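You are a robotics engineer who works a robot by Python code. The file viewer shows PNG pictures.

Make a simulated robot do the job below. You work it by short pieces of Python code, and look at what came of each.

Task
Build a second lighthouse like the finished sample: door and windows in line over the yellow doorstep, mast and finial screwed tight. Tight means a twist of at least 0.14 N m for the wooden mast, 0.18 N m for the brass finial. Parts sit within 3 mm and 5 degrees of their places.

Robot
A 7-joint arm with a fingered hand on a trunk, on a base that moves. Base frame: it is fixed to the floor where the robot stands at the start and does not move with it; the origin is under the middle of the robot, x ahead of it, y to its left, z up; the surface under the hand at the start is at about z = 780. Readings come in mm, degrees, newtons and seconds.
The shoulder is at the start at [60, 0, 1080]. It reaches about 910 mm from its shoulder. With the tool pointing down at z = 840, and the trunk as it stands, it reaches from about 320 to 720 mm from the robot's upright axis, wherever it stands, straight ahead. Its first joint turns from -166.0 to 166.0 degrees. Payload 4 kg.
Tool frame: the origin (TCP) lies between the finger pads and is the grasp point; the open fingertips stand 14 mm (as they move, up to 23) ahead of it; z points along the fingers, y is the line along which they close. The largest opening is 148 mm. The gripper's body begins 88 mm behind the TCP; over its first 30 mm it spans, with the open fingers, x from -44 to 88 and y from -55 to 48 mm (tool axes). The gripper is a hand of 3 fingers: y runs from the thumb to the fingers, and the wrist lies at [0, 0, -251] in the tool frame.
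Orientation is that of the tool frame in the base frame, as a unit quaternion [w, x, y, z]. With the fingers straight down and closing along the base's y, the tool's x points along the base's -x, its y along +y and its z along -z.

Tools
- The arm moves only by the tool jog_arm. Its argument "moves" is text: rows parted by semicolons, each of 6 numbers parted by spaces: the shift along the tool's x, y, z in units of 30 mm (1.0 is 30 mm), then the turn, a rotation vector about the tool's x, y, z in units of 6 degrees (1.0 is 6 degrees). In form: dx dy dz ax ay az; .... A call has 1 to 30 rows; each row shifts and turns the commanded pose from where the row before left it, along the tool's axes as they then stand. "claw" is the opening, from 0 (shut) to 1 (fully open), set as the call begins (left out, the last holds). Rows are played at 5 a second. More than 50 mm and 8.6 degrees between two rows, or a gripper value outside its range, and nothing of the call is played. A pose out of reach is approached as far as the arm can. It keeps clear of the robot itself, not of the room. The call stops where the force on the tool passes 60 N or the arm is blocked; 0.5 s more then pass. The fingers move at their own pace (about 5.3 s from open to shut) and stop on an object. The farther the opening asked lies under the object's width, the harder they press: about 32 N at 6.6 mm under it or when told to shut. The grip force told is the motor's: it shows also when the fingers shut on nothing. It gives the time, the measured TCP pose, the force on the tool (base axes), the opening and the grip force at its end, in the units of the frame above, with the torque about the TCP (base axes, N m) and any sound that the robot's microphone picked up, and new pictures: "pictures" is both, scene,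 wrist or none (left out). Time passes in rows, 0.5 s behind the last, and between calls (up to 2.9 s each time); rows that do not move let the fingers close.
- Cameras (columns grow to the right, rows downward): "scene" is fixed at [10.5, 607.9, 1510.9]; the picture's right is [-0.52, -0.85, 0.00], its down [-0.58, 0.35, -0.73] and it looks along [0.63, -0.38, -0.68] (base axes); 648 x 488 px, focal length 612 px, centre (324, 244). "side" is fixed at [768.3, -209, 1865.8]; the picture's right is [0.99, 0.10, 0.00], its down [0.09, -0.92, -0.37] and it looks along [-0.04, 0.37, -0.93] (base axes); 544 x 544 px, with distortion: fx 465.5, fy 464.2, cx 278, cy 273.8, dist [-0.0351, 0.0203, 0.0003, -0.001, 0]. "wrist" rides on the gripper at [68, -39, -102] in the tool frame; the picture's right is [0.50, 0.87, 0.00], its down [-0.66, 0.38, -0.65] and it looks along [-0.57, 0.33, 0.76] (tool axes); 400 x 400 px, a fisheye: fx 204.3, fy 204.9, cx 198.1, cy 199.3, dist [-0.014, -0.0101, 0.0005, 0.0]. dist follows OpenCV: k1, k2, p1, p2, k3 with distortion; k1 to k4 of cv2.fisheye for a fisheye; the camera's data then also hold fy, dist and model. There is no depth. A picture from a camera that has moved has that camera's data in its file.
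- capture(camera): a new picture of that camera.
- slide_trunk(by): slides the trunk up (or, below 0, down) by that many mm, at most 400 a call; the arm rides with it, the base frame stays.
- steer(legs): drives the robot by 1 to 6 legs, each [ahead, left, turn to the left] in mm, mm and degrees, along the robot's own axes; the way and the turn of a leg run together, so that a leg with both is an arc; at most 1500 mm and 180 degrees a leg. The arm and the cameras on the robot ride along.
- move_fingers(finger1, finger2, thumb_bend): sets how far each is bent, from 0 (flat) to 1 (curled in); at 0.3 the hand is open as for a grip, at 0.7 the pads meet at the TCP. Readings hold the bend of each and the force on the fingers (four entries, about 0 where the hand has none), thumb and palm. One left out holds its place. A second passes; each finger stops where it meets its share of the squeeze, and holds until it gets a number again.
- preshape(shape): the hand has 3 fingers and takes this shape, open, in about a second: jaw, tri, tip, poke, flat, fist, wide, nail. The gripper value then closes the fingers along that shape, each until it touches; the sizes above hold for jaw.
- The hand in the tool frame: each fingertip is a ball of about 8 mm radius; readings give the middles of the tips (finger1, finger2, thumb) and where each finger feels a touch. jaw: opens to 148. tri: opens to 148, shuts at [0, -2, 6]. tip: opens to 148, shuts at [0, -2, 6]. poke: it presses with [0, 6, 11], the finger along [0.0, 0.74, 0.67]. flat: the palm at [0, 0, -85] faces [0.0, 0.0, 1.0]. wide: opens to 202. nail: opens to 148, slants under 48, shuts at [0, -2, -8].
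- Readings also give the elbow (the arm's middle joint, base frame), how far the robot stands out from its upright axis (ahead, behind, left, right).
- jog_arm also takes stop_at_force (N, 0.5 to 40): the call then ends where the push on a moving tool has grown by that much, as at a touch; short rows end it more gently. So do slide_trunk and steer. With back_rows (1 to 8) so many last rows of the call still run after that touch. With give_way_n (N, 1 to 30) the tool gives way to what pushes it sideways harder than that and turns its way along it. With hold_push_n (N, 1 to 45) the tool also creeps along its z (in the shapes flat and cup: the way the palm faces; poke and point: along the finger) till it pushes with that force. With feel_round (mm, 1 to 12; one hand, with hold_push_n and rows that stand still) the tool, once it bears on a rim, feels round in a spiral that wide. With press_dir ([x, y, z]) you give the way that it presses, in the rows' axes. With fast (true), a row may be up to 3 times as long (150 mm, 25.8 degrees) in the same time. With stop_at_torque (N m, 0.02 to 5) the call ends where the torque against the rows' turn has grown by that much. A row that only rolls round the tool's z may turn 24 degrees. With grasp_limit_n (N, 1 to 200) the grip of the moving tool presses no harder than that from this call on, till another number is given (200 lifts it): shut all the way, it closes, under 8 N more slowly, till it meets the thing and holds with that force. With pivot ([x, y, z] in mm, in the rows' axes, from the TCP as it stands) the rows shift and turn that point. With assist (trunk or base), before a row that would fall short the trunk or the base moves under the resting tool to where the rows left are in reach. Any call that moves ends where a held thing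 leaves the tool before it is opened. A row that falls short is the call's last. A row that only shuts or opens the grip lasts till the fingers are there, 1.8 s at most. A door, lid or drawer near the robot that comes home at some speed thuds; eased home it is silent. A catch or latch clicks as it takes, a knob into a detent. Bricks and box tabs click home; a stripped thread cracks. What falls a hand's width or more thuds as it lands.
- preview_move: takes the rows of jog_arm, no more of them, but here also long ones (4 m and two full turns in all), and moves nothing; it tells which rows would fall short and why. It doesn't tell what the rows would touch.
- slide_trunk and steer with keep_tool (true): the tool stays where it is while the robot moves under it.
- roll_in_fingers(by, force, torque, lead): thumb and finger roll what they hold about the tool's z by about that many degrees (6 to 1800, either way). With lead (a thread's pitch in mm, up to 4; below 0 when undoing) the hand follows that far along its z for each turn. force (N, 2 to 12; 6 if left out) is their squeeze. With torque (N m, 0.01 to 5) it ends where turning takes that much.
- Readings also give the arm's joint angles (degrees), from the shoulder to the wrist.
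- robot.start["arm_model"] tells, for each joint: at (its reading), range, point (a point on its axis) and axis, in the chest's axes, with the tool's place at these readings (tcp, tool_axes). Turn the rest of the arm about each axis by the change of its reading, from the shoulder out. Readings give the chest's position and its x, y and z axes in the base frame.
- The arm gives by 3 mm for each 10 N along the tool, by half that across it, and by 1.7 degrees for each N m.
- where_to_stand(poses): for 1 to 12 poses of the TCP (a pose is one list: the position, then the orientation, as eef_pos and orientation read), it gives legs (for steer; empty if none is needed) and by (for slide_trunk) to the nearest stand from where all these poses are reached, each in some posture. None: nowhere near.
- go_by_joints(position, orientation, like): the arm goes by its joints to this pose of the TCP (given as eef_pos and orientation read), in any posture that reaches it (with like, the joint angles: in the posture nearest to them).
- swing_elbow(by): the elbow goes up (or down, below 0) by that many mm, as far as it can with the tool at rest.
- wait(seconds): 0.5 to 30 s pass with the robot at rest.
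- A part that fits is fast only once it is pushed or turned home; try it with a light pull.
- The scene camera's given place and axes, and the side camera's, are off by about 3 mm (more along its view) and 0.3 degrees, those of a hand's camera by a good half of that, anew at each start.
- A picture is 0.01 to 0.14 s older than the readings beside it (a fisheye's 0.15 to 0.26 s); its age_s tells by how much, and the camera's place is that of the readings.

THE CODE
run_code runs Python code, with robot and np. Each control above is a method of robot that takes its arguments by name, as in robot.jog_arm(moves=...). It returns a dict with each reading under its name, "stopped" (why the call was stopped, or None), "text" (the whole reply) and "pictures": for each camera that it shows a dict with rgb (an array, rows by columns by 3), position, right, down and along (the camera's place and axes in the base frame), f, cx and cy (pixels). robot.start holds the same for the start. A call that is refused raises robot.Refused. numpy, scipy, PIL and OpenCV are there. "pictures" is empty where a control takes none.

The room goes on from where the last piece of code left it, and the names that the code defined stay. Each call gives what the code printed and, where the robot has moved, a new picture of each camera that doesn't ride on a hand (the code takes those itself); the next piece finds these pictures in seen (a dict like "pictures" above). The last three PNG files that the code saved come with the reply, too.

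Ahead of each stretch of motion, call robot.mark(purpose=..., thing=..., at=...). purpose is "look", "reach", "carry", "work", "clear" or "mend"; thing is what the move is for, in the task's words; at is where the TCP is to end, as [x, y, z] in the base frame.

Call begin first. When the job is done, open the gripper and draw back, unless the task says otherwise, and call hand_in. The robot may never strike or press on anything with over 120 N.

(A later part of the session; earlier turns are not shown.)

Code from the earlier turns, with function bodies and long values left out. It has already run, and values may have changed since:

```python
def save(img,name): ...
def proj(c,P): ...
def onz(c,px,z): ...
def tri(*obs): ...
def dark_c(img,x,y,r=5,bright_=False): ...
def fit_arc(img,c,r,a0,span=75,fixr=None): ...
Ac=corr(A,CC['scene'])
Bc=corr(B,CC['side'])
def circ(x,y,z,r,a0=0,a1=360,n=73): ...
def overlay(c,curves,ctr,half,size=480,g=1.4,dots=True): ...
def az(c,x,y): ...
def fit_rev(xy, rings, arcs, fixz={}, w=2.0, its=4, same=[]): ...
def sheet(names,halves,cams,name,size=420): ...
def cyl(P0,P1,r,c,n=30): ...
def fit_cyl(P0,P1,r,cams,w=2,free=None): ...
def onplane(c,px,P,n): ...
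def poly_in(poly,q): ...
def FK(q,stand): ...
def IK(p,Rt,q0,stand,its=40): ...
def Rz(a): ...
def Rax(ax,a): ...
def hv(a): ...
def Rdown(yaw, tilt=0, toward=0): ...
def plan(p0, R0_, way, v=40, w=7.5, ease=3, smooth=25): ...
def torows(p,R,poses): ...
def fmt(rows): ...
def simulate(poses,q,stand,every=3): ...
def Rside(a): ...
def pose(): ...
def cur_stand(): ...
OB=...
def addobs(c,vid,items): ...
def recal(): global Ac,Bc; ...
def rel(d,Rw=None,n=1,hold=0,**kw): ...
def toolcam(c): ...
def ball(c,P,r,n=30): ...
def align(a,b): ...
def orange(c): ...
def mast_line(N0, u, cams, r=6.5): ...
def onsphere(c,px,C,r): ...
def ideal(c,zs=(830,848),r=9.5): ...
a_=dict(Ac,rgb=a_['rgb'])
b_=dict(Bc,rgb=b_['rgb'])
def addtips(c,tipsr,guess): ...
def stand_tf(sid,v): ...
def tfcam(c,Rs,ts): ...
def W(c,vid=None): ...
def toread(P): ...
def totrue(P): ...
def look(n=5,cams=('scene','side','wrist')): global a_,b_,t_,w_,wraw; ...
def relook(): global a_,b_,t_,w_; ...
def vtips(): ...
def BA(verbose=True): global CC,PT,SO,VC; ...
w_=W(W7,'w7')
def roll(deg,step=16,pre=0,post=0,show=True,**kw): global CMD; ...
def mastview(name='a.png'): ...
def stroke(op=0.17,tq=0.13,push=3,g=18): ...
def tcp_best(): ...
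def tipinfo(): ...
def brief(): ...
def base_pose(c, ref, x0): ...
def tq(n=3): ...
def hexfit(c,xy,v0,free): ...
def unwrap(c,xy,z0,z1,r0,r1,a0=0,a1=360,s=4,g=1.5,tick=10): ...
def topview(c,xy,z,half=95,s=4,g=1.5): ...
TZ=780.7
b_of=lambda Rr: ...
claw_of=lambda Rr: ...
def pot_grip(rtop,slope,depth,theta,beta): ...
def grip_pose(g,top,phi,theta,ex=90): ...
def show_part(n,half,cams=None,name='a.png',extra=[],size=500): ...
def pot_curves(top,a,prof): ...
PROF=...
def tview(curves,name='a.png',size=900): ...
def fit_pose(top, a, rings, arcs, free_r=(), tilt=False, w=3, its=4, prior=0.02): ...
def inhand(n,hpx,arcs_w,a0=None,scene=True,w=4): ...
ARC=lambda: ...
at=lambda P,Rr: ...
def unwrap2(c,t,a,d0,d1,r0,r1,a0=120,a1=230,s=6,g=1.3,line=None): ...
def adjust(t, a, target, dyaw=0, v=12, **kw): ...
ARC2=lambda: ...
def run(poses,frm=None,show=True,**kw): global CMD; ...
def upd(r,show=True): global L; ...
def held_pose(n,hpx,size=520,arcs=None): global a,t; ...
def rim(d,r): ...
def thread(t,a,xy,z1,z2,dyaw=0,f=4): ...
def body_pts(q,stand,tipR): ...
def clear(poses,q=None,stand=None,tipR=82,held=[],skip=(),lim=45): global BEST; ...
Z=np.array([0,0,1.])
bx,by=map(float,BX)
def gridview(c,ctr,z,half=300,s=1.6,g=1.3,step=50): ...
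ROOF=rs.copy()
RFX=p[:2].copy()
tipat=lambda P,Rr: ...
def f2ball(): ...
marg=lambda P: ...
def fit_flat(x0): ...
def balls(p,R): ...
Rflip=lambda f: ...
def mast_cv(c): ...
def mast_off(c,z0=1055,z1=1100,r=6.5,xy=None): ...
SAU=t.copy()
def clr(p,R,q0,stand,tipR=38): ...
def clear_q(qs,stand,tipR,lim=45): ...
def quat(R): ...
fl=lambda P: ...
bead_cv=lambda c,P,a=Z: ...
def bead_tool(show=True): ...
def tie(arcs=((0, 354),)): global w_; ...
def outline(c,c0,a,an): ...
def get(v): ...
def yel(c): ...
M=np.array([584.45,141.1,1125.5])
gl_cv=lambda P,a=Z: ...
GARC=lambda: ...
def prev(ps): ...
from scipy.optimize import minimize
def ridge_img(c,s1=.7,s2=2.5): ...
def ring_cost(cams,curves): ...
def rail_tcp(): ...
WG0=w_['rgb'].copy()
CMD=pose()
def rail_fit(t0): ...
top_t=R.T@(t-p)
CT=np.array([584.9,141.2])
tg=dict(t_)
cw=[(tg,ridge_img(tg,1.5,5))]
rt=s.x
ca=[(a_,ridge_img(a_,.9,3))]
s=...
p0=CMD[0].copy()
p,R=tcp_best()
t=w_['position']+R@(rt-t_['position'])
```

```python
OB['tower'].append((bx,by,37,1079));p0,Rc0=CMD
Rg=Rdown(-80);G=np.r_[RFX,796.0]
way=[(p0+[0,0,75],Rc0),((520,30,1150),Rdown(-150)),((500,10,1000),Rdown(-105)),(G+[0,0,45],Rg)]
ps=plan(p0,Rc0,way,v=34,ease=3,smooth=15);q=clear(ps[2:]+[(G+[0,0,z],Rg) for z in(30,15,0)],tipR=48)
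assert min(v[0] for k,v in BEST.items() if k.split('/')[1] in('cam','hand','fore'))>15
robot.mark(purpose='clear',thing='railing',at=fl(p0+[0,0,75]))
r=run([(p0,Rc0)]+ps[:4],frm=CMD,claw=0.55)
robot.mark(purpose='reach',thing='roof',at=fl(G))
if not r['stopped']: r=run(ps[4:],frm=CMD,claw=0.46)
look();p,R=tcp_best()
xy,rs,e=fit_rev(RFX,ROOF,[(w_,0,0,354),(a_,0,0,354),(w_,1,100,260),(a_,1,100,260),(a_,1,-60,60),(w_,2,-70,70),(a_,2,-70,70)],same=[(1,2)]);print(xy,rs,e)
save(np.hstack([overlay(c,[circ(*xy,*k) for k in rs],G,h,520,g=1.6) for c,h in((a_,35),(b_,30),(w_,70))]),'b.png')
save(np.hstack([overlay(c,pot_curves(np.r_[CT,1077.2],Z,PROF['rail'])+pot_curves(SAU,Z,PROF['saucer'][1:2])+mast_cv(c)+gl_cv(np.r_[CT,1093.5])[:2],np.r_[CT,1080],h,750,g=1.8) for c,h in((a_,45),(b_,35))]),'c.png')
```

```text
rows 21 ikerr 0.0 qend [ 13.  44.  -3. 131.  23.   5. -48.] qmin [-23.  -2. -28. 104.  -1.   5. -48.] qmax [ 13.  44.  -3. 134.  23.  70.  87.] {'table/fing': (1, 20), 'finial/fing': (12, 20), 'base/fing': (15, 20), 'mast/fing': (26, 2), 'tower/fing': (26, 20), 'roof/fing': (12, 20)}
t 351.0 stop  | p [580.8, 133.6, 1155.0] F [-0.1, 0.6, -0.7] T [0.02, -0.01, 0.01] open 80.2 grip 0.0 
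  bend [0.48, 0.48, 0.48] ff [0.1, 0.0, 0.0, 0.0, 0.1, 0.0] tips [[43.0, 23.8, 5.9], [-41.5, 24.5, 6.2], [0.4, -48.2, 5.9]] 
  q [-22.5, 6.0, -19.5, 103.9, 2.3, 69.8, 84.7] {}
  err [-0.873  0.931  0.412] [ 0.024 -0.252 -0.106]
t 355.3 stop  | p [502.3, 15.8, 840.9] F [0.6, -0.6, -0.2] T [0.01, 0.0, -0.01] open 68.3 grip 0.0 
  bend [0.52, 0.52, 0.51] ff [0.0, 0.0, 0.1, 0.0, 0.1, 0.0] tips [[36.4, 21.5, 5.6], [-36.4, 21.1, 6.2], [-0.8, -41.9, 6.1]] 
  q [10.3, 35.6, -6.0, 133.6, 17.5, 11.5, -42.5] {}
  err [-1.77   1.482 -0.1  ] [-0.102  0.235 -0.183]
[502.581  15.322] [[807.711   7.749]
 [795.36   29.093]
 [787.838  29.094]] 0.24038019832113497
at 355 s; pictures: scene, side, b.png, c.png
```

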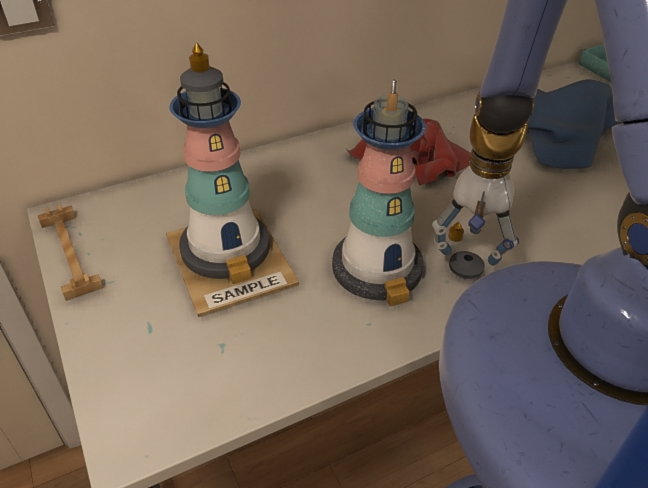

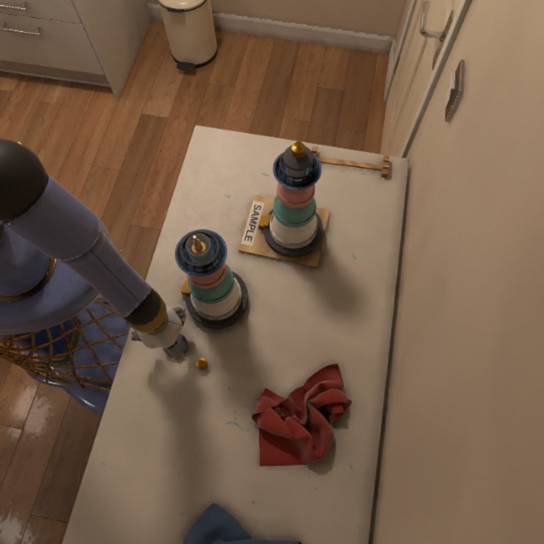

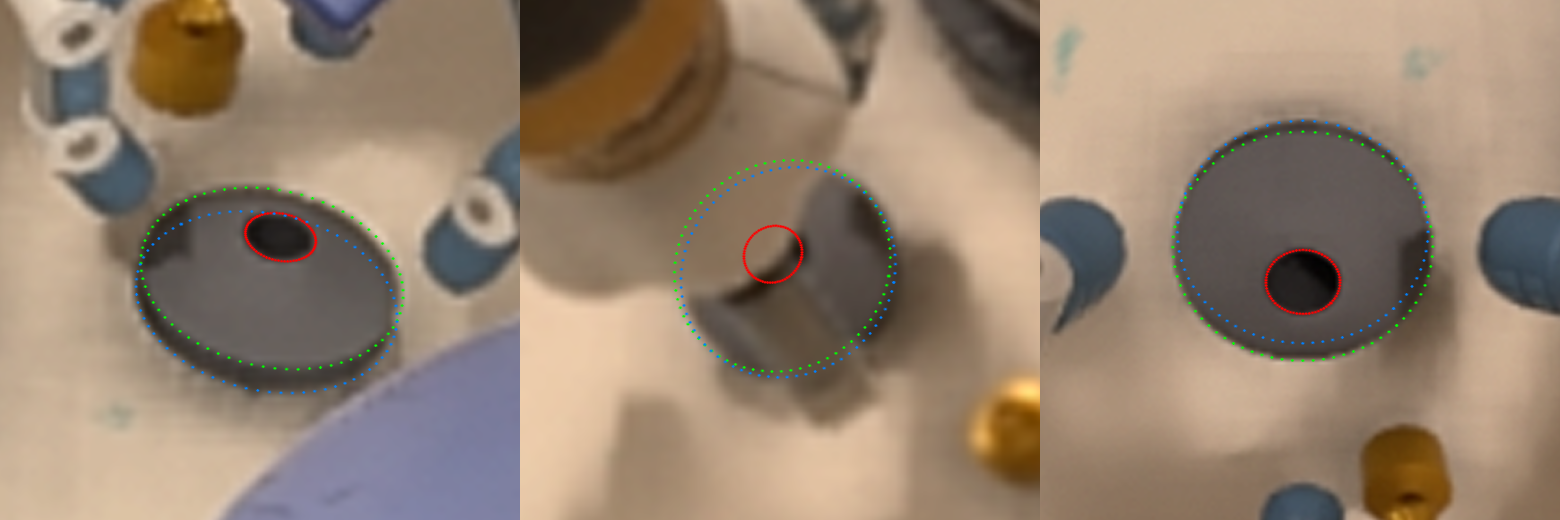

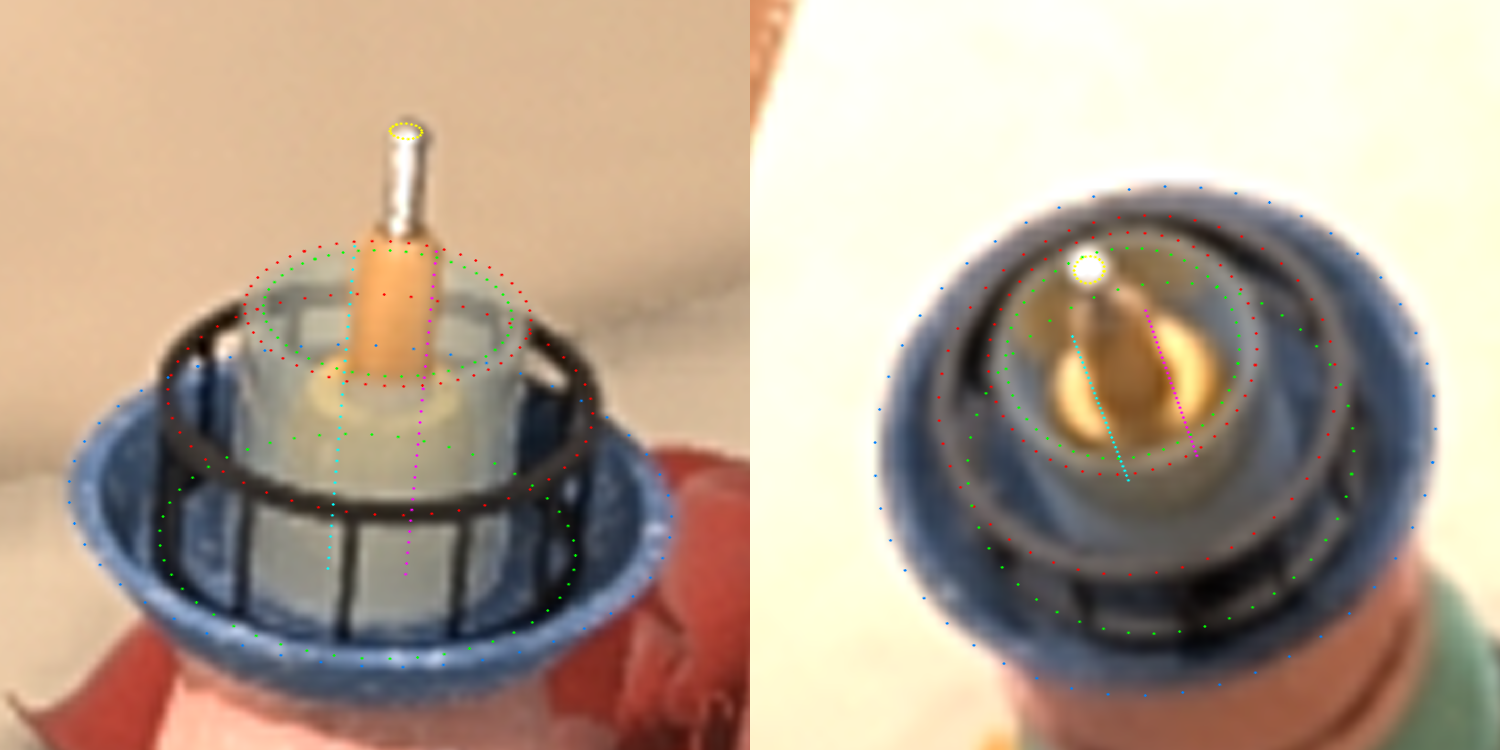

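```python
G=np.array([503.6,14.5,795.9]);d=G-p
r=run(plan(*CMD,[(CMD[0]+d,None)],v=5,ease=0),frm=CMD,stop_at_force=3)
r=upd(robot.jog_arm(moves='0 0 0 0 0 0; 0 0 0 0 0 0',claw=0.25,grasp_limit_n=9))
look(3,cams=('wrist',));p,R=tcp_best();WG0=w_['rgb'].copy();print(p)
assert 53<r['opening']<55.5 and min(r['finger forces'][i] for i in(0,1,4))>4 and all(3.5<k[2]<7.5 for k in r['touch'])
OB.pop('roof',None);PROF['roof']=[(0,7.65),(12.3,29),(19.8,29),(25.6,18)]
top_t=np.array([0,0,p[2]-806.3]);ax_t=np.array([0,0,-1.]);Rp=Rdown(51);p0=CMD[0].copy()
way=[(p0+[0,-5,70],Rdown(-72)),at((520,0,1050),Rdown(0)),at((545,45,1172),Rdown(35)),at((*M[:2],1172),Rp),at((*M[:2],1157),Rp)]
ps=plan(*CMD,way,v=28,w=8,ease=3,smooth=15);q=clear(ps,tipR=34,held=rim(25.6,18)+rim(19.8,29)+rim(25.6,9))
assert min([v[0] for k,v in BEST.items() if k.split('/')[1] in('cam','hand','fore')])>15
robot.mark(purpose='carry',thing='roof',at=fl([*M[:2],1103]))
r=run(ps,frm=CMD)
look();p,R=tcp_best();t=p+R@top_t;a=R@ax_t;print(t,a)
t,a,rs,e=fit_pose(t,a,PROF['roof'],[(w_,0,0,354),(a_,0,0,354),(w_,1,90,165),(w_,1,195,270),(w_,2,-45,45),(a_,2,-45,45),(a_,1,-45,45)],tilt=True,w=3);print(t,a,e)
save(np.hstack([overlay(c,pot_curves(t,a,PROF['roof'])+mast_cv(c)+pot_curves(SAU,Z,PROF['saucer'][1:2]),t-[0,0,30],h,520,g=1.4) for c,h in((a_,50),(b_,45),(w_,90))]),'b.png')
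```

```text
t 357.7 stop  | p [504.9, 13.7, 797.6] F [0.0, -0.3, 0.5] T [-0.01, -0.01, 0.04] open 68.3 grip 0.0 
  bend [0.52, 0.52, 0.51] ff [0.0, 0.0, 0.1, 0.1, 0.1, 0.0] tips [[36.4, 21.5, 5.6], [-36.4, 21.1, 6.2], [-0.8, -41.9, 6.1]] 
  q [13.6, 44.0, -2.5, 130.9, 17.8, 5.5, -43.4] {}
  err [-1.022  0.994  1.892] [-0.014  0.161 -0.183]
t 358.9 stop  | p [504.8, 13.6, 797.6] F [-0.2, 0.3, 1.4] T [0.03, -0.04, 0.01] open 53.8 grip 8.9 
  bend [0.56, 0.57, 0.55] ff [7.1, 6.1, 0.1, 0.0, 6.5, 0.0] tips [[30.1, 17.2, 5.6], [-28.5, 16.9, 4.5], [-0.1, -34.6, 5.1]] 
  q [13.7, 44.0, -2.5, 130.9, 17.8, 5.5, -43.4] {'mean force': [-0.1, -0.18, 0.55], 'touch': [[25.1, 13.6, 6.4], [-23.6, 14.3, 4.9], [0.1, -27.9, 4.6]]}
[505.258  13.061 797.346]
rows 24 ikerr 0.0 qend [  11.    8.   18.  103.   -3.   69. -133.] qmin [  11.    1.   -6.  102.   -3.    6. -134.] qmax [ 22.  43.  18. 133.  17.  71. -44.] {'table/fing': (8, 0), 'table/held': (3, 0), 'finial/fing': (16, 0), 'finial/held': (33, 2), 'base/fing': (26, 0), 'mast/fing': (23, 20), 'mast/held': (4, 23), 'tower/fing': (35, 0), 'tower/held': (35, 23)}
t 364.2 stop  | p [583.4, 140.8, 1148.1] F [0.1, 0.0, -1.2] T [-0.02, -0.02, -0.01] open 54.1 grip 8.6 
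  bend [0.56, 0.57, 0.55] ff [7.1, 5.8, 0.0, 0.1, 6.9, 0.1] tips [[29.5, 17.3, 4.8], [-29.4, 15.8, 5.1], [-0.1, -34.6, 5.1]] 
  q [6.6, 7.4, 13.3, 103.2, -1.7, 69.8, -133.8] {'touch': [[25.0, 13.9, 5.2], [-24.3, 14.9, 5.0], [0.0, -27.7, 5.3]]}
  err [-1.05  -0.3    0.054] [ 0.005  0.256 -0.586]
[ 584.802  141.579 1157.719] [ 0.005 -0.001  1.   ]
[ 585.636  142.378 1160.417] [-0.008 -0.018  1.   ] 0.5468991301389811
at 364 s; pictures: scene, side, b.png
```

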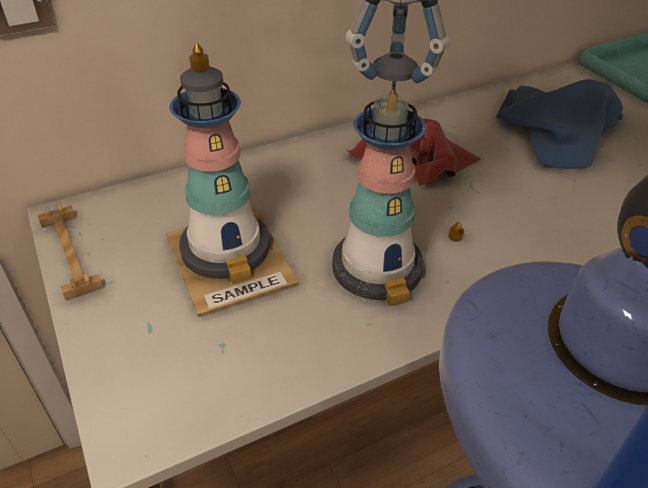

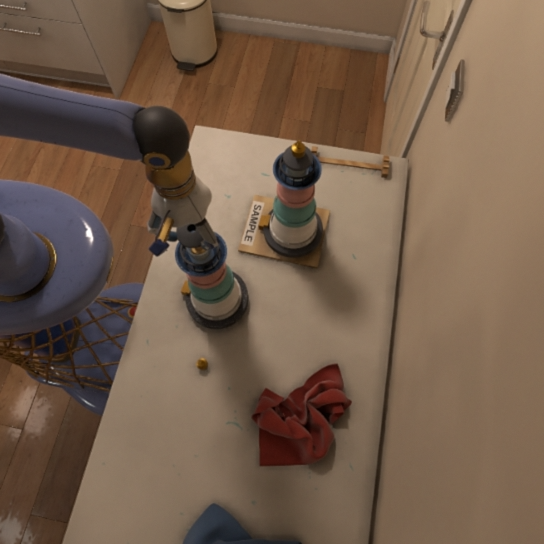

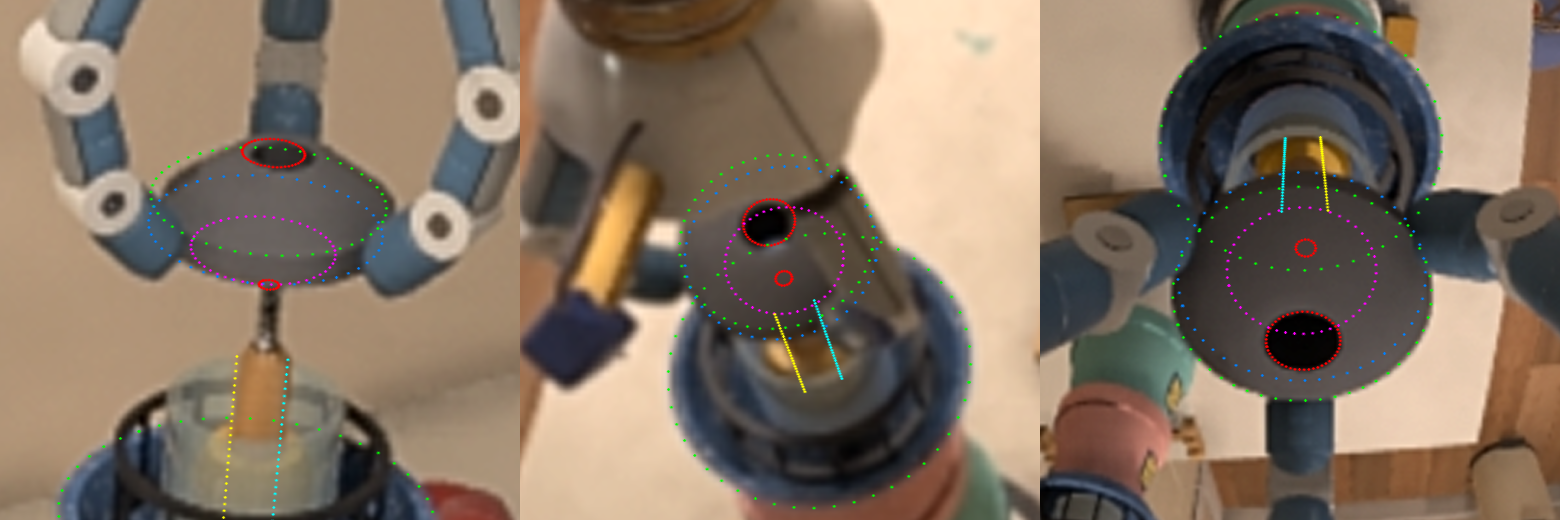

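```python
tie(((-95,95),))
hb=dark_c(b_['rgb'],*proj(b_,t)[0],6);ha=dark_c(a_['rgb'],*(proj(a_,t)[0]+[1,0]),6);print(tri((a_,ha),(b_,hb)))
t,a,rs,e=fit_pose(t-[.7,.7,.5],Z,PROF['roof'],[(w_,0,0,354),(a_,0,0,354),(b_,0,0,354),(w_,1,90,165),(w_,1,195,270),(a_,2,-40,40),(a_,1,-45,45),(a_,1,95,125),(a_,1,235,262)],tilt=True,w=2);print(t,a,e,mast_off(a_,1090,1103))
assert np.linalg.norm(t[:2]-M[:2])<2 and a[2]>.999
a=Z+0.5*(a-Z);top_t=R.T@(t-p)
r=thread(t,a,M[:2],1145,1111.5,f=3)
look();p,R=tcp_best();t=p+R@top_t;print(t)
t,a,rs,e=fit_pose(t,Z,PROF['roof'],[(w_,0,-90,90),(w_,1,90,165),(w_,1,195,270),(w_,2,-40,40),(a_,2,-40,40),(a_,1,-45,45),(a_,1,95,125),(a_,1,235,262)],tilt=True,w=2);print(t,a,e)
save(np.hstack([overlay(c,pot_curves(t,a,PROF['roof'][:3])+pot_curves(SAU,Z,PROF['saucer'][1:2]),t-[0,0,20],h,520,g=1.5) for c,h in((a_,50),(b_,45),(w_,90))]),'b.png')
```

```text
tie [-0.624 -0.403 -1.12 ] [-0.654 -0.614 -0.539] 0.2725514327808302
(array([ 584.777,  141.449, 1159.897]), [array([-0.78, -0.21]), array([-0.46,  0.39])])
[ 584.897  141.578 1160.18 ] [-0.006 -0.014  1.   ] 0.47273486288295885 (array([-0.628, -0.778,  0.   ]), array([1.46, 0.27]), np.float64(0.87))
t 367.2 stop stopped in row 11: the force on the tool changed by as much as was ask | p [584.4, 139.4, 1101.9] F [-0.8, -0.7, 1.6] T [0.01, -0.09, 0.02] open 54.1 grip 8.5 
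  bend [0.56, 0.57, 0.55] ff [7.6, 5.8, 0.1, 0.0, 7.4, 0.0] tips [[30.8, 16.6, 5.2], [-29.4, 15.8, 5.1], [-0.1, -34.6, 5.1]] 
  q [6.3, 10.0, 13.3, 108.8, -2.9, 62.0, -133.2] {'touch': [[25.0, 13.8, 4.9], [-24.1, 13.9, 4.9], [-0.4, -28.8, 4.7]]}
[ 583.839  140.623 1113.115]
[ 582.804  140.866 1113.621] [ 0.001 -0.005  1.   ] 0.29722558533960364
at 367 s; pictures: scene, side, b.png
```

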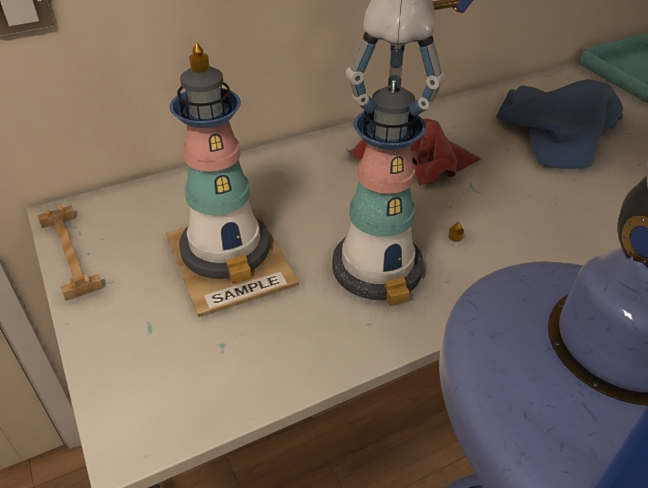

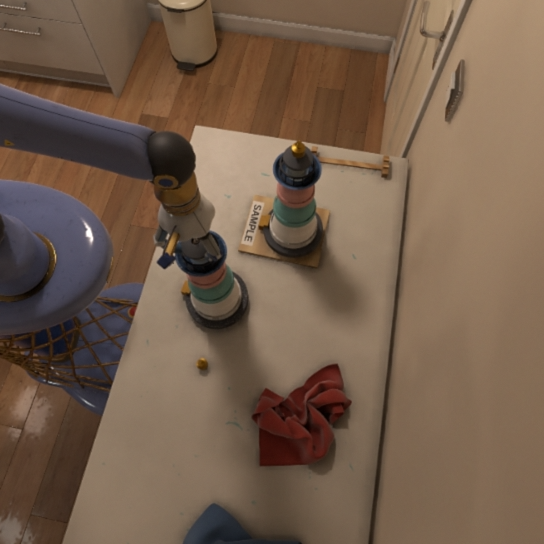

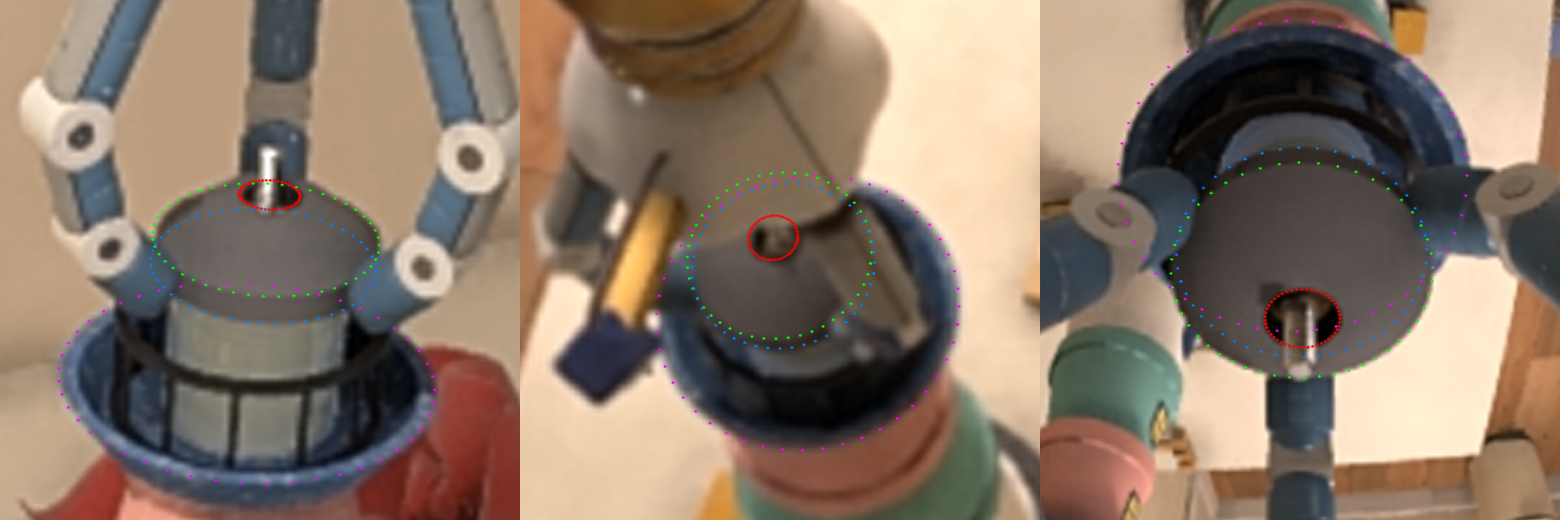

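```python
OB['tower']+= [(bx,by,29,1101),(bx,by,15,1114)];p0,Rc0=CMD
FX=np.array([574.3,-23.5]);Rg=Rdown(51);G=np.r_[FX,795.6]
way=[(p0+[0,0,48],Rc0),((575,20,1140),Rg),((574,-23,1020),Rg),(G+[0,0,52],Rg)]
ps=plan(p0,Rc0,way,v=36,ease=3,smooth=15);q=clear(ps[2:]+[(G+[0,0,z],Rg) for z in(30,15,0)],tipR=41)
assert min([99]+[v[0] for k,v in BEST.items() if k.split('/')[1] in('cam','hand','fore')])>15
robot.mark(purpose='clear',thing='roof',at=fl(p0+[0,0,48]))
r=run([(p0,Rc0)]*2+ps[:5],frm=CMD,claw=0.45)
robot.mark(purpose='reach',thing='brass finial',at=fl(G))
if not r['stopped']: r=run(ps[5:],frm=CMD,claw=0.25)
look();p,R=tcp_best()
cv=[circ(*FX,z,r_) for z,r_ in((780.7,12.3),(796,12.3),(818,.5))]
save(np.hstack([overlay(c,cv,G,h,520,g=1.6) for c,h in((Ac,20),(Bc,12),(w_,40))]),'b.png')
save(np.hstack([overlay(c,pot_curves(np.r_[M[:2],1113.3],Z,PROF['roof'][:3])+[circ(*M,2.5)],np.r_[CT,1105],h,750,g=1.5) for c,h in((a_,30),(b_,22))]),'c.png')
```

```text
rows 18 ikerr 0.0 qend [  19.   48.    1.  115.   -4.   17. -156.] qmin [   7.    7.    1.  103.   -4.   17. -158.] qmax [  21.   48.   13.  118.   -1.   69. -134.] {'table/fing': (1, 17), 'finial/fing': (20, 15), 'base/fing': (31, 17), 'mast/fing': (7, 1), 'tower/fing': (19, 1)}
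t 370.5 stop  | p [577.1, 70.8, 1145.4] F [0.4, -0.2, 0.9] T [0.05, -0.01, 0.0] open 66.9 grip 0.0 
  bend [0.52, 0.52, 0.52] ff [0.1, 0.1, 0.0, 0.0, 0.0, 0.0] tips [[35.9, 19.5, 4.6], [-35.0, 20.0, 6.0], [-0.3, -40.8, 5.4]] 
  q [12.7, 6.5, 9.1, 105.1, -1.5, 68.9, -144.2] {}
  err [-1.902 -0.033  1.185] [-0.326  0.263 -0.21 ]
t 373.4 stop  | p [573.7, -23.0, 848.3] F [-0.8, -0.1, 0.4] T [-0.03, -0.01, -0.02] open 36.7 grip 0.0 
  bend [0.6, 0.6, 0.6] ff [0.1, 0.0, 0.0, 0.0, 0.1, 0.1] tips [[22.5, 13.4, 6.1], [-22.0, 12.4, 6.4], [0.1, -25.8, 5.6]] 
  q [20.8, 40.0, 3.0, 117.8, -5.3, 22.2, -154.6] {}
  err [-0.6  0.5  0.7] [-0.103 -0.049 -0.329]
at 373 s; pictures: scene, side, b.png, c.png
```

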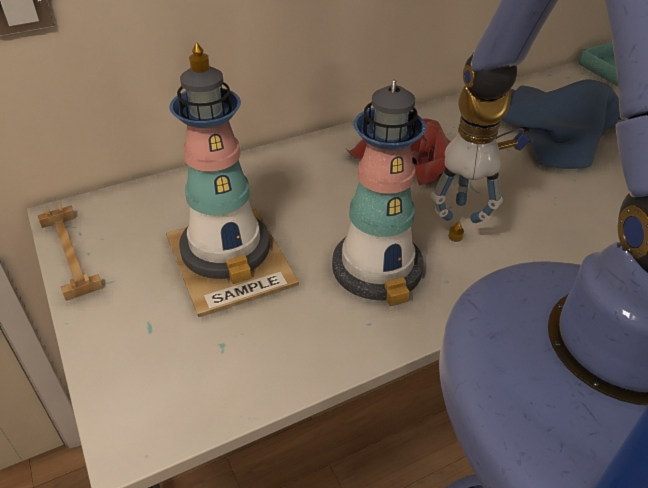

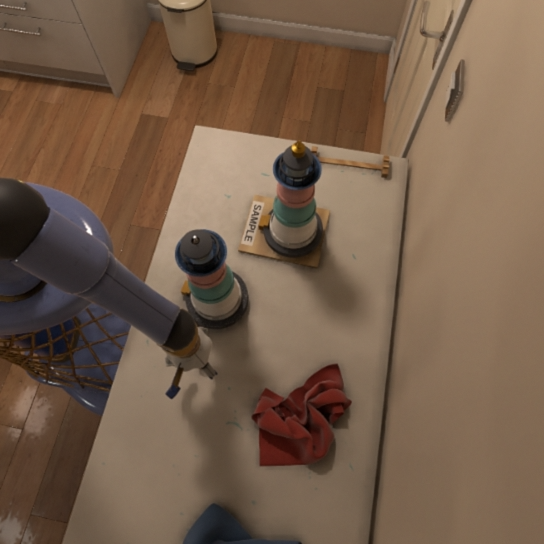

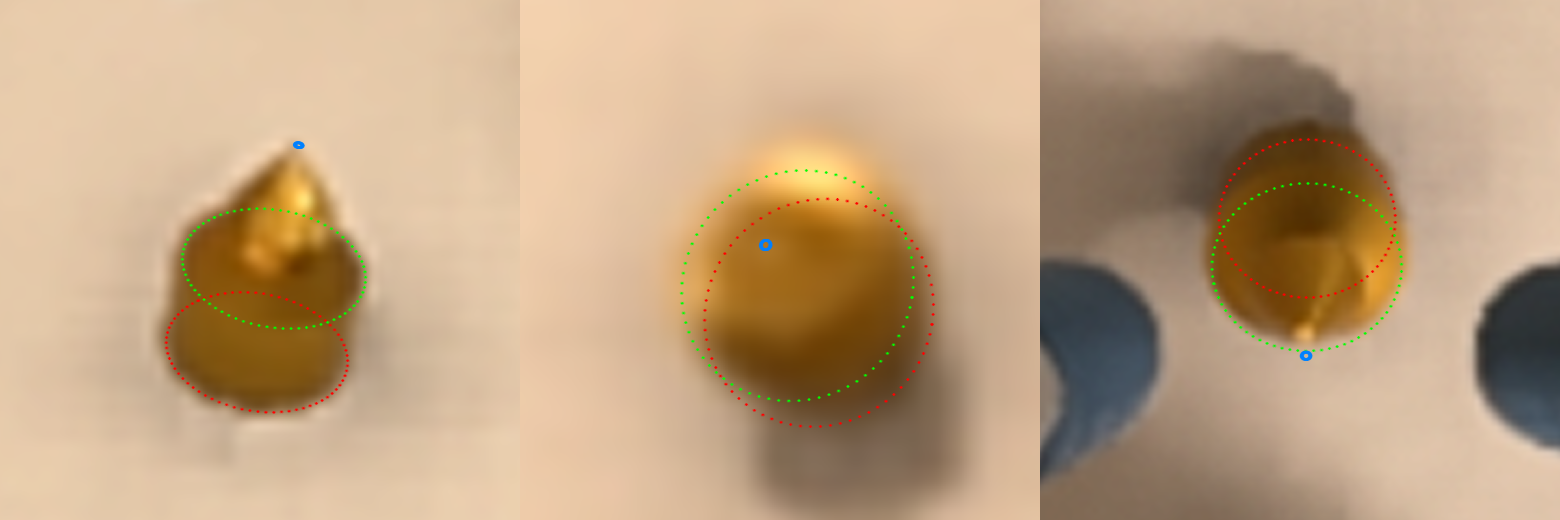

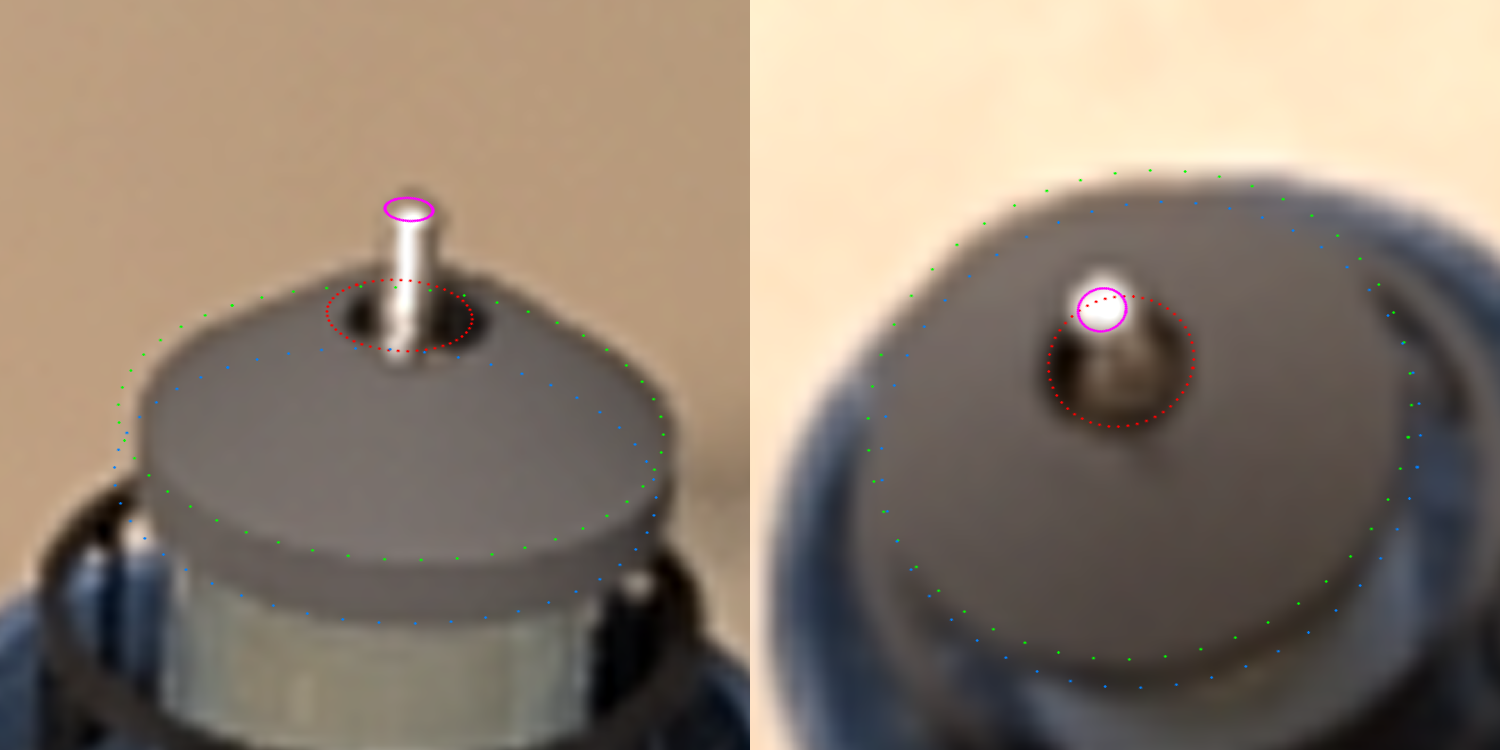

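```python
AS,BS=a_,b_
hb=dark_c(b_['rgb'],*proj(b_,M)[0],3,True);print('stud side',onz(b_,hb,1125.5),onz(b_,hb,1126.5),mast_off(a_,1118,1124,2.5))
xy,rs,e=fit_rev(FX,[(780.7,12.5),(796,12.5)],[(w_,0,-70,70),(w_,1,100,160),(w_,1,200,260),(Ac,0,-80,80),(Ac,1,90,130),(Ac,1,230,270),(Bc,1,100,260),(Bc,0,-80,-20)],fixz={0:780.7},same=[(0,1)],w=3);print(xy,rs,e,p,w_['position']-R@t_['position'])
G=np.r_[xy,795.4];d=G-p
r=run(plan(*CMD,[(CMD[0]+d,None)],v=5,ease=0),frm=CMD,stop_at_force=3)
look();p,R=tcp_best();print(p)
cv=[circ(*xy,*k) for k in rs]
save(np.hstack([overlay(c,cv+[ball(c,k,8) for k in balls(p,R)],G,h,700,g=1.6) for c,h in((a_,30),(w_,65))]),'b.png')
```

```text
stud side [ 584.336  141.611 1125.5  ] [ 584.584  141.138 1126.5  ] (array([-0.628, -0.778,  0.   ]), array([-1.44,  1.7 ]), np.float64(0.13))
[574.517 -24.458] [[780.698  13.414]
 [793.116  13.411]] 0.5118051064812683 [573.324 -23.541 847.484] [572.838 -24.078 846.658]
t 376.0 stop  | p [574.3, -24.2, 796.5] F [0.3, -0.3, 1.0] T [-0.02, -0.01, 0.0] open 36.7 grip 0.1 
  bend [0.6, 0.6, 0.6] ff [0.0, 0.1, 0.0, 0.0, 0.1, 0.1] tips [[22.5, 13.4, 6.1], [-22.0, 12.4, 6.4], [0.1, -25.8, 5.6]] 
  q [20.3, 48.3, 2.4, 115.2, -6.6, 16.6, -153.4] {}
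  err [-1.193  0.218  0.984] [-0.103 -0.049 -0.329]
[575.067 -23.943 796.435]
at 376 s; pictures: scene, side, b.png
```

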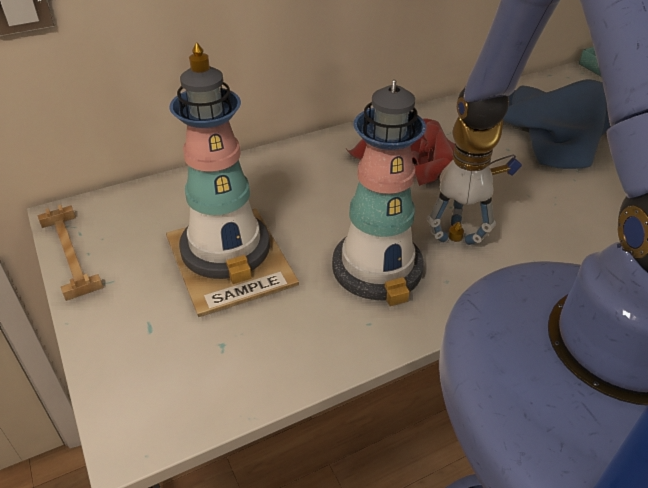

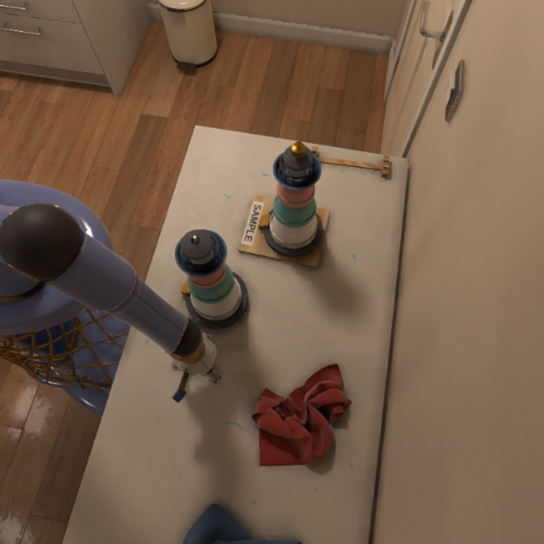

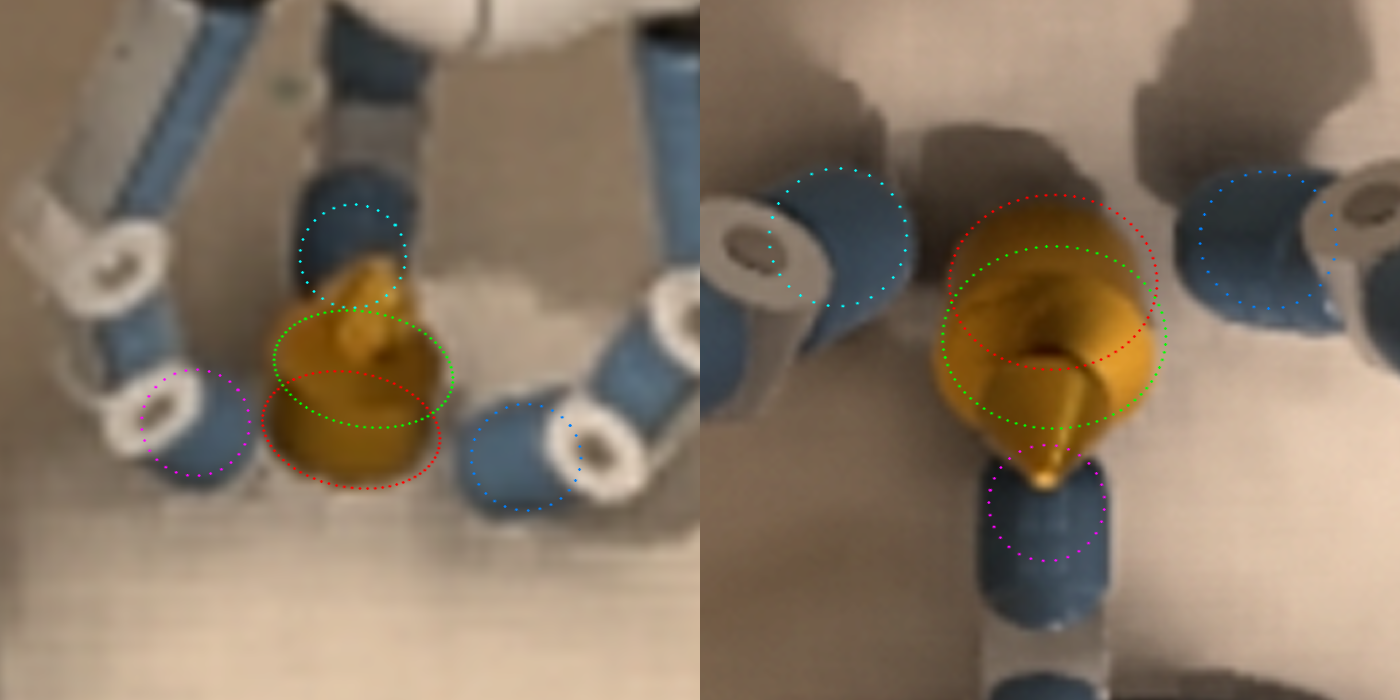

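```python
r=upd(robot.jog_arm(moves='0 0 0 0 0 0; 0 0 0 0 0 0',claw=0.0,grasp_limit_n=10))
look(3,cams=('wrist',));p,R=tcp_best();WG0=w_['rgb'].copy();print(p)
assert min(r['finger forces'][i] for i in(0,1,4))>5 and all(3.5<k[2]<8 for k in r['touch'])
OB.pop('finial',None);top_t=np.array([0,0,p[2]-TZ]);p0=CMD[0].copy();M=np.array([584.4,141.0,1126.0])
way=[(p0+[0,0,60],Rg),at((574,-15,1090),Rg),at((578,40,1150),Rg),at((*M[:2],1150),Rg),at((*M[:2],1134),Rg)]
ps=plan(*CMD,way,v=30,ease=3,smooth=15);q=clear(ps,tipR=18,held=rim(0,12.5)+rim(0,4))
robot.mark(purpose='carry',thing='brass finial',at=fl([*M[:2],1135]))
r=run(ps,frm=CMD)
look();p,R=tcp_best();t=p+R@top_t;a=R@ax_t;print(t,a)
PROF['fin']=[(0,12.5),(-16,12.5),(-37.3,.5)]
save(np.hstack([overlay(c,pot_curves(t,a,PROF['fin'])+[circ(*M,2.5)]+pot_curves(SAU,Z,PROF['saucer'][1:2]),t+[0,0,5],h,520,g=1.4) for c,h in((a_,30),(b_,22),(w_,70))]),'b.png')
```

```text
t 377.4 stop  | p [574.3, -24.1, 796.5] F [-0.4, -0.2, 0.3] T [-0.03, 0.0, -0.02] open 20.9 grip 10.0 
  bend [0.65, 0.65, 0.64] ff [8.6, 9.4, 0.0, 0.0, 8.7, 0.0] tips [[16.2, 8.3, 6.4], [-14.5, 8.4, 5.8], [-0.9, -18.1, 5.0]] 
  q [20.2, 48.2, 2.4, 115.2, -6.6, 16.5, -153.4] {'mean force': [0.09, -0.05, 0.25], 'touch': [[11.9, 5.0, 5.6], [-10.7, 5.2, 6.3], [1.9, -13.1, 5.3]]}
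[575.147 -23.895 796.415]
rows 20 ikerr 0.0 qend [   9.    8.   17.  103.   -2.   70. -133.] qmin [   9.    6.    3.  101.   -7.   18. -157.] qmax [  23.   47.   17.  118.   -1.   72. -133.] {'table/fing': (8, 0), 'table/held': (5, 0), 'mast/fing': (14, 19), 'mast/held': (6, 19), 'tower/fing': (22, 19), 'tower/held': (18, 19)}
t 381.8 stop  | p [585.1, 143.3, 1149.5] F [-0.8, 0.8, -1.7] T [-0.02, -0.04, -0.01] open 20.8 grip 10.6 
  bend [0.65, 0.65, 0.64] ff [8.1, 9.5, 0.0, 0.1, 8.2, 0.0] tips [[15.1, 9.0, 6.0], [-14.5, 8.4, 5.8], [-0.9, -18.1, 5.0]] 
  q [11.7, 7.4, 19.5, 103.3, -2.8, 69.7, -132.5] {'touch': [[11.5, 5.8, 6.0], [-10.7, 5.6, 5.5], [0.7, -13.1, 4.8]]}
  err [ 0.7    2.3   -0.215] [-0.157 -0.202 -0.329]
[ 585.228  143.668 1134.048] [-0.002  0.002  1.   ]
at 382 s; pictures: scene, side, b.png
```

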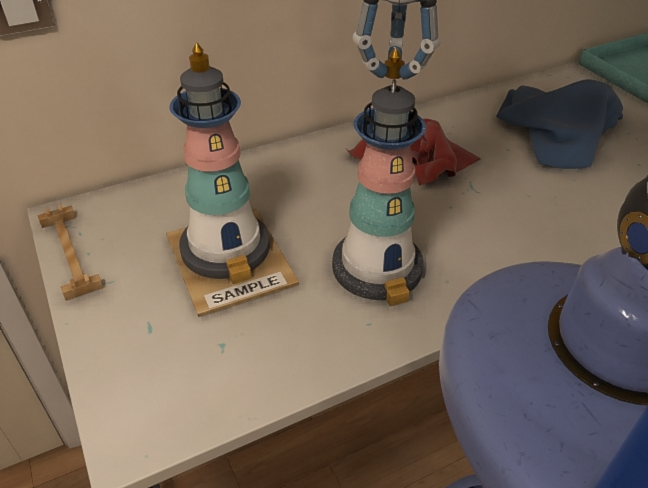

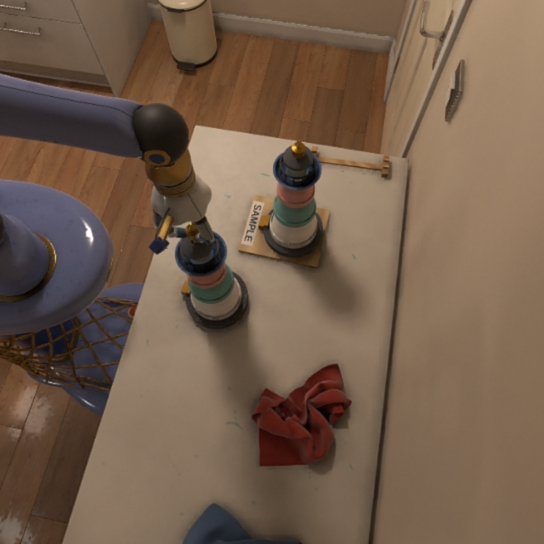

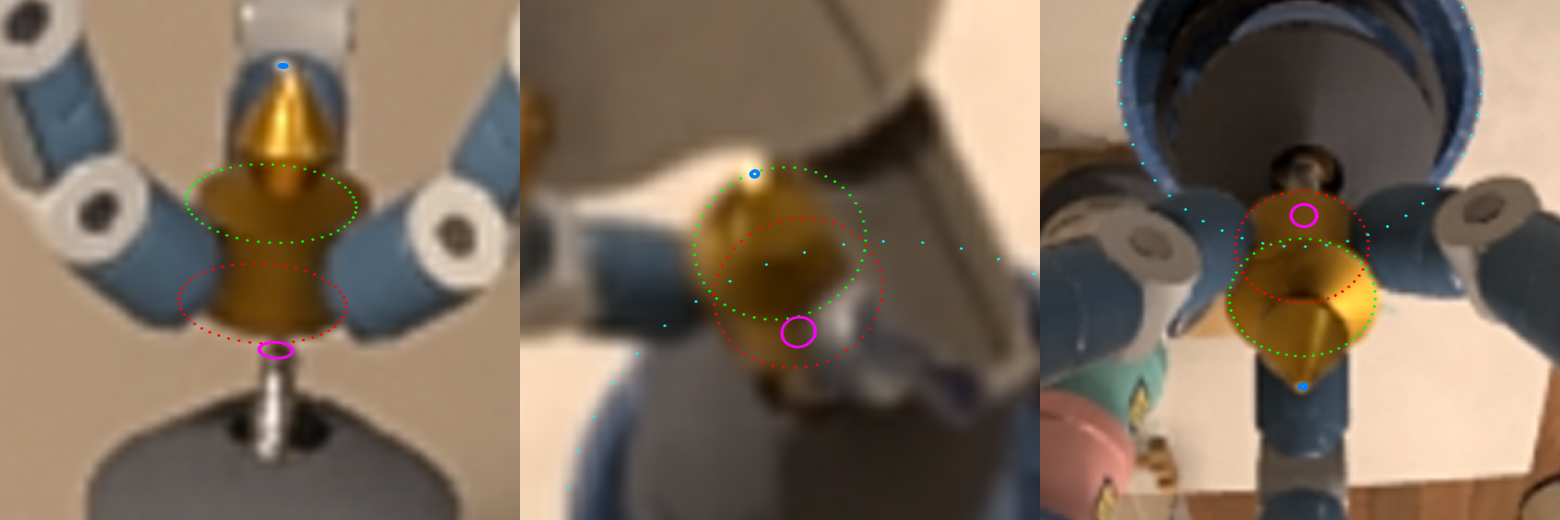

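```python
tie(((-95,95),))
tp=t+37.3*a
ha=proj(a_,tp)[0]+[.55,0.1];hb=dark_c(b_['rgb'],*proj(b_,tp)[0],2,True);hw=dark_c(w_['rgb'],*proj(w_,tp)[0],4,True);print(tri((a_,ha),(w_,hw)),hb-proj(b_,tp)[0])
t2,a2,rs,e=fit_pose(t+[-.6,-.8,.5],Z,PROF['fin'],[(a_,1,75,150),(a_,1,210,285),(a_,0,-35,35),(w_,1,80,140),(w_,1,220,280),(w_,0,-40,40)],tilt=False,w=2,free_r=(1,));print(t2,a2,rs,e,mast_off(a_,1116,1123,2.5))
save(np.hstack([overlay(c,pot_curves(t2,a2,PROF['fin'])+[circ(*M,2.5),circ(*M[:2],1113,2.5)]+pot_curves(SAU,Z,PROF['saucer'][1:2]),t+[0,0,5],h,750,g=1.9) for c,h in((a_,28),(w_,50))]),'b.png')
```

```text
tie [-0.048  0.291 -0.104] [-0.056  0.246  0.023] 0.34269637521581453
(array([ 584.917,  143.468, 1171.533]), [array([-0.25, -0.22]), array([ 0.46, -0.59])]) [-1.709 -0.338]
[ 585.038  143.068 1134.995] [0. 0. 1.] [[  0.     12.5  ]
 [-16.     13.326]
 [-37.3     0.5  ]] 0.4465817923731578 (array([-0.628, -0.778,  0.   ]), array([-1.5 ,  2.48]), np.float64(0.49))
at 382 s; pictures: b.png
```

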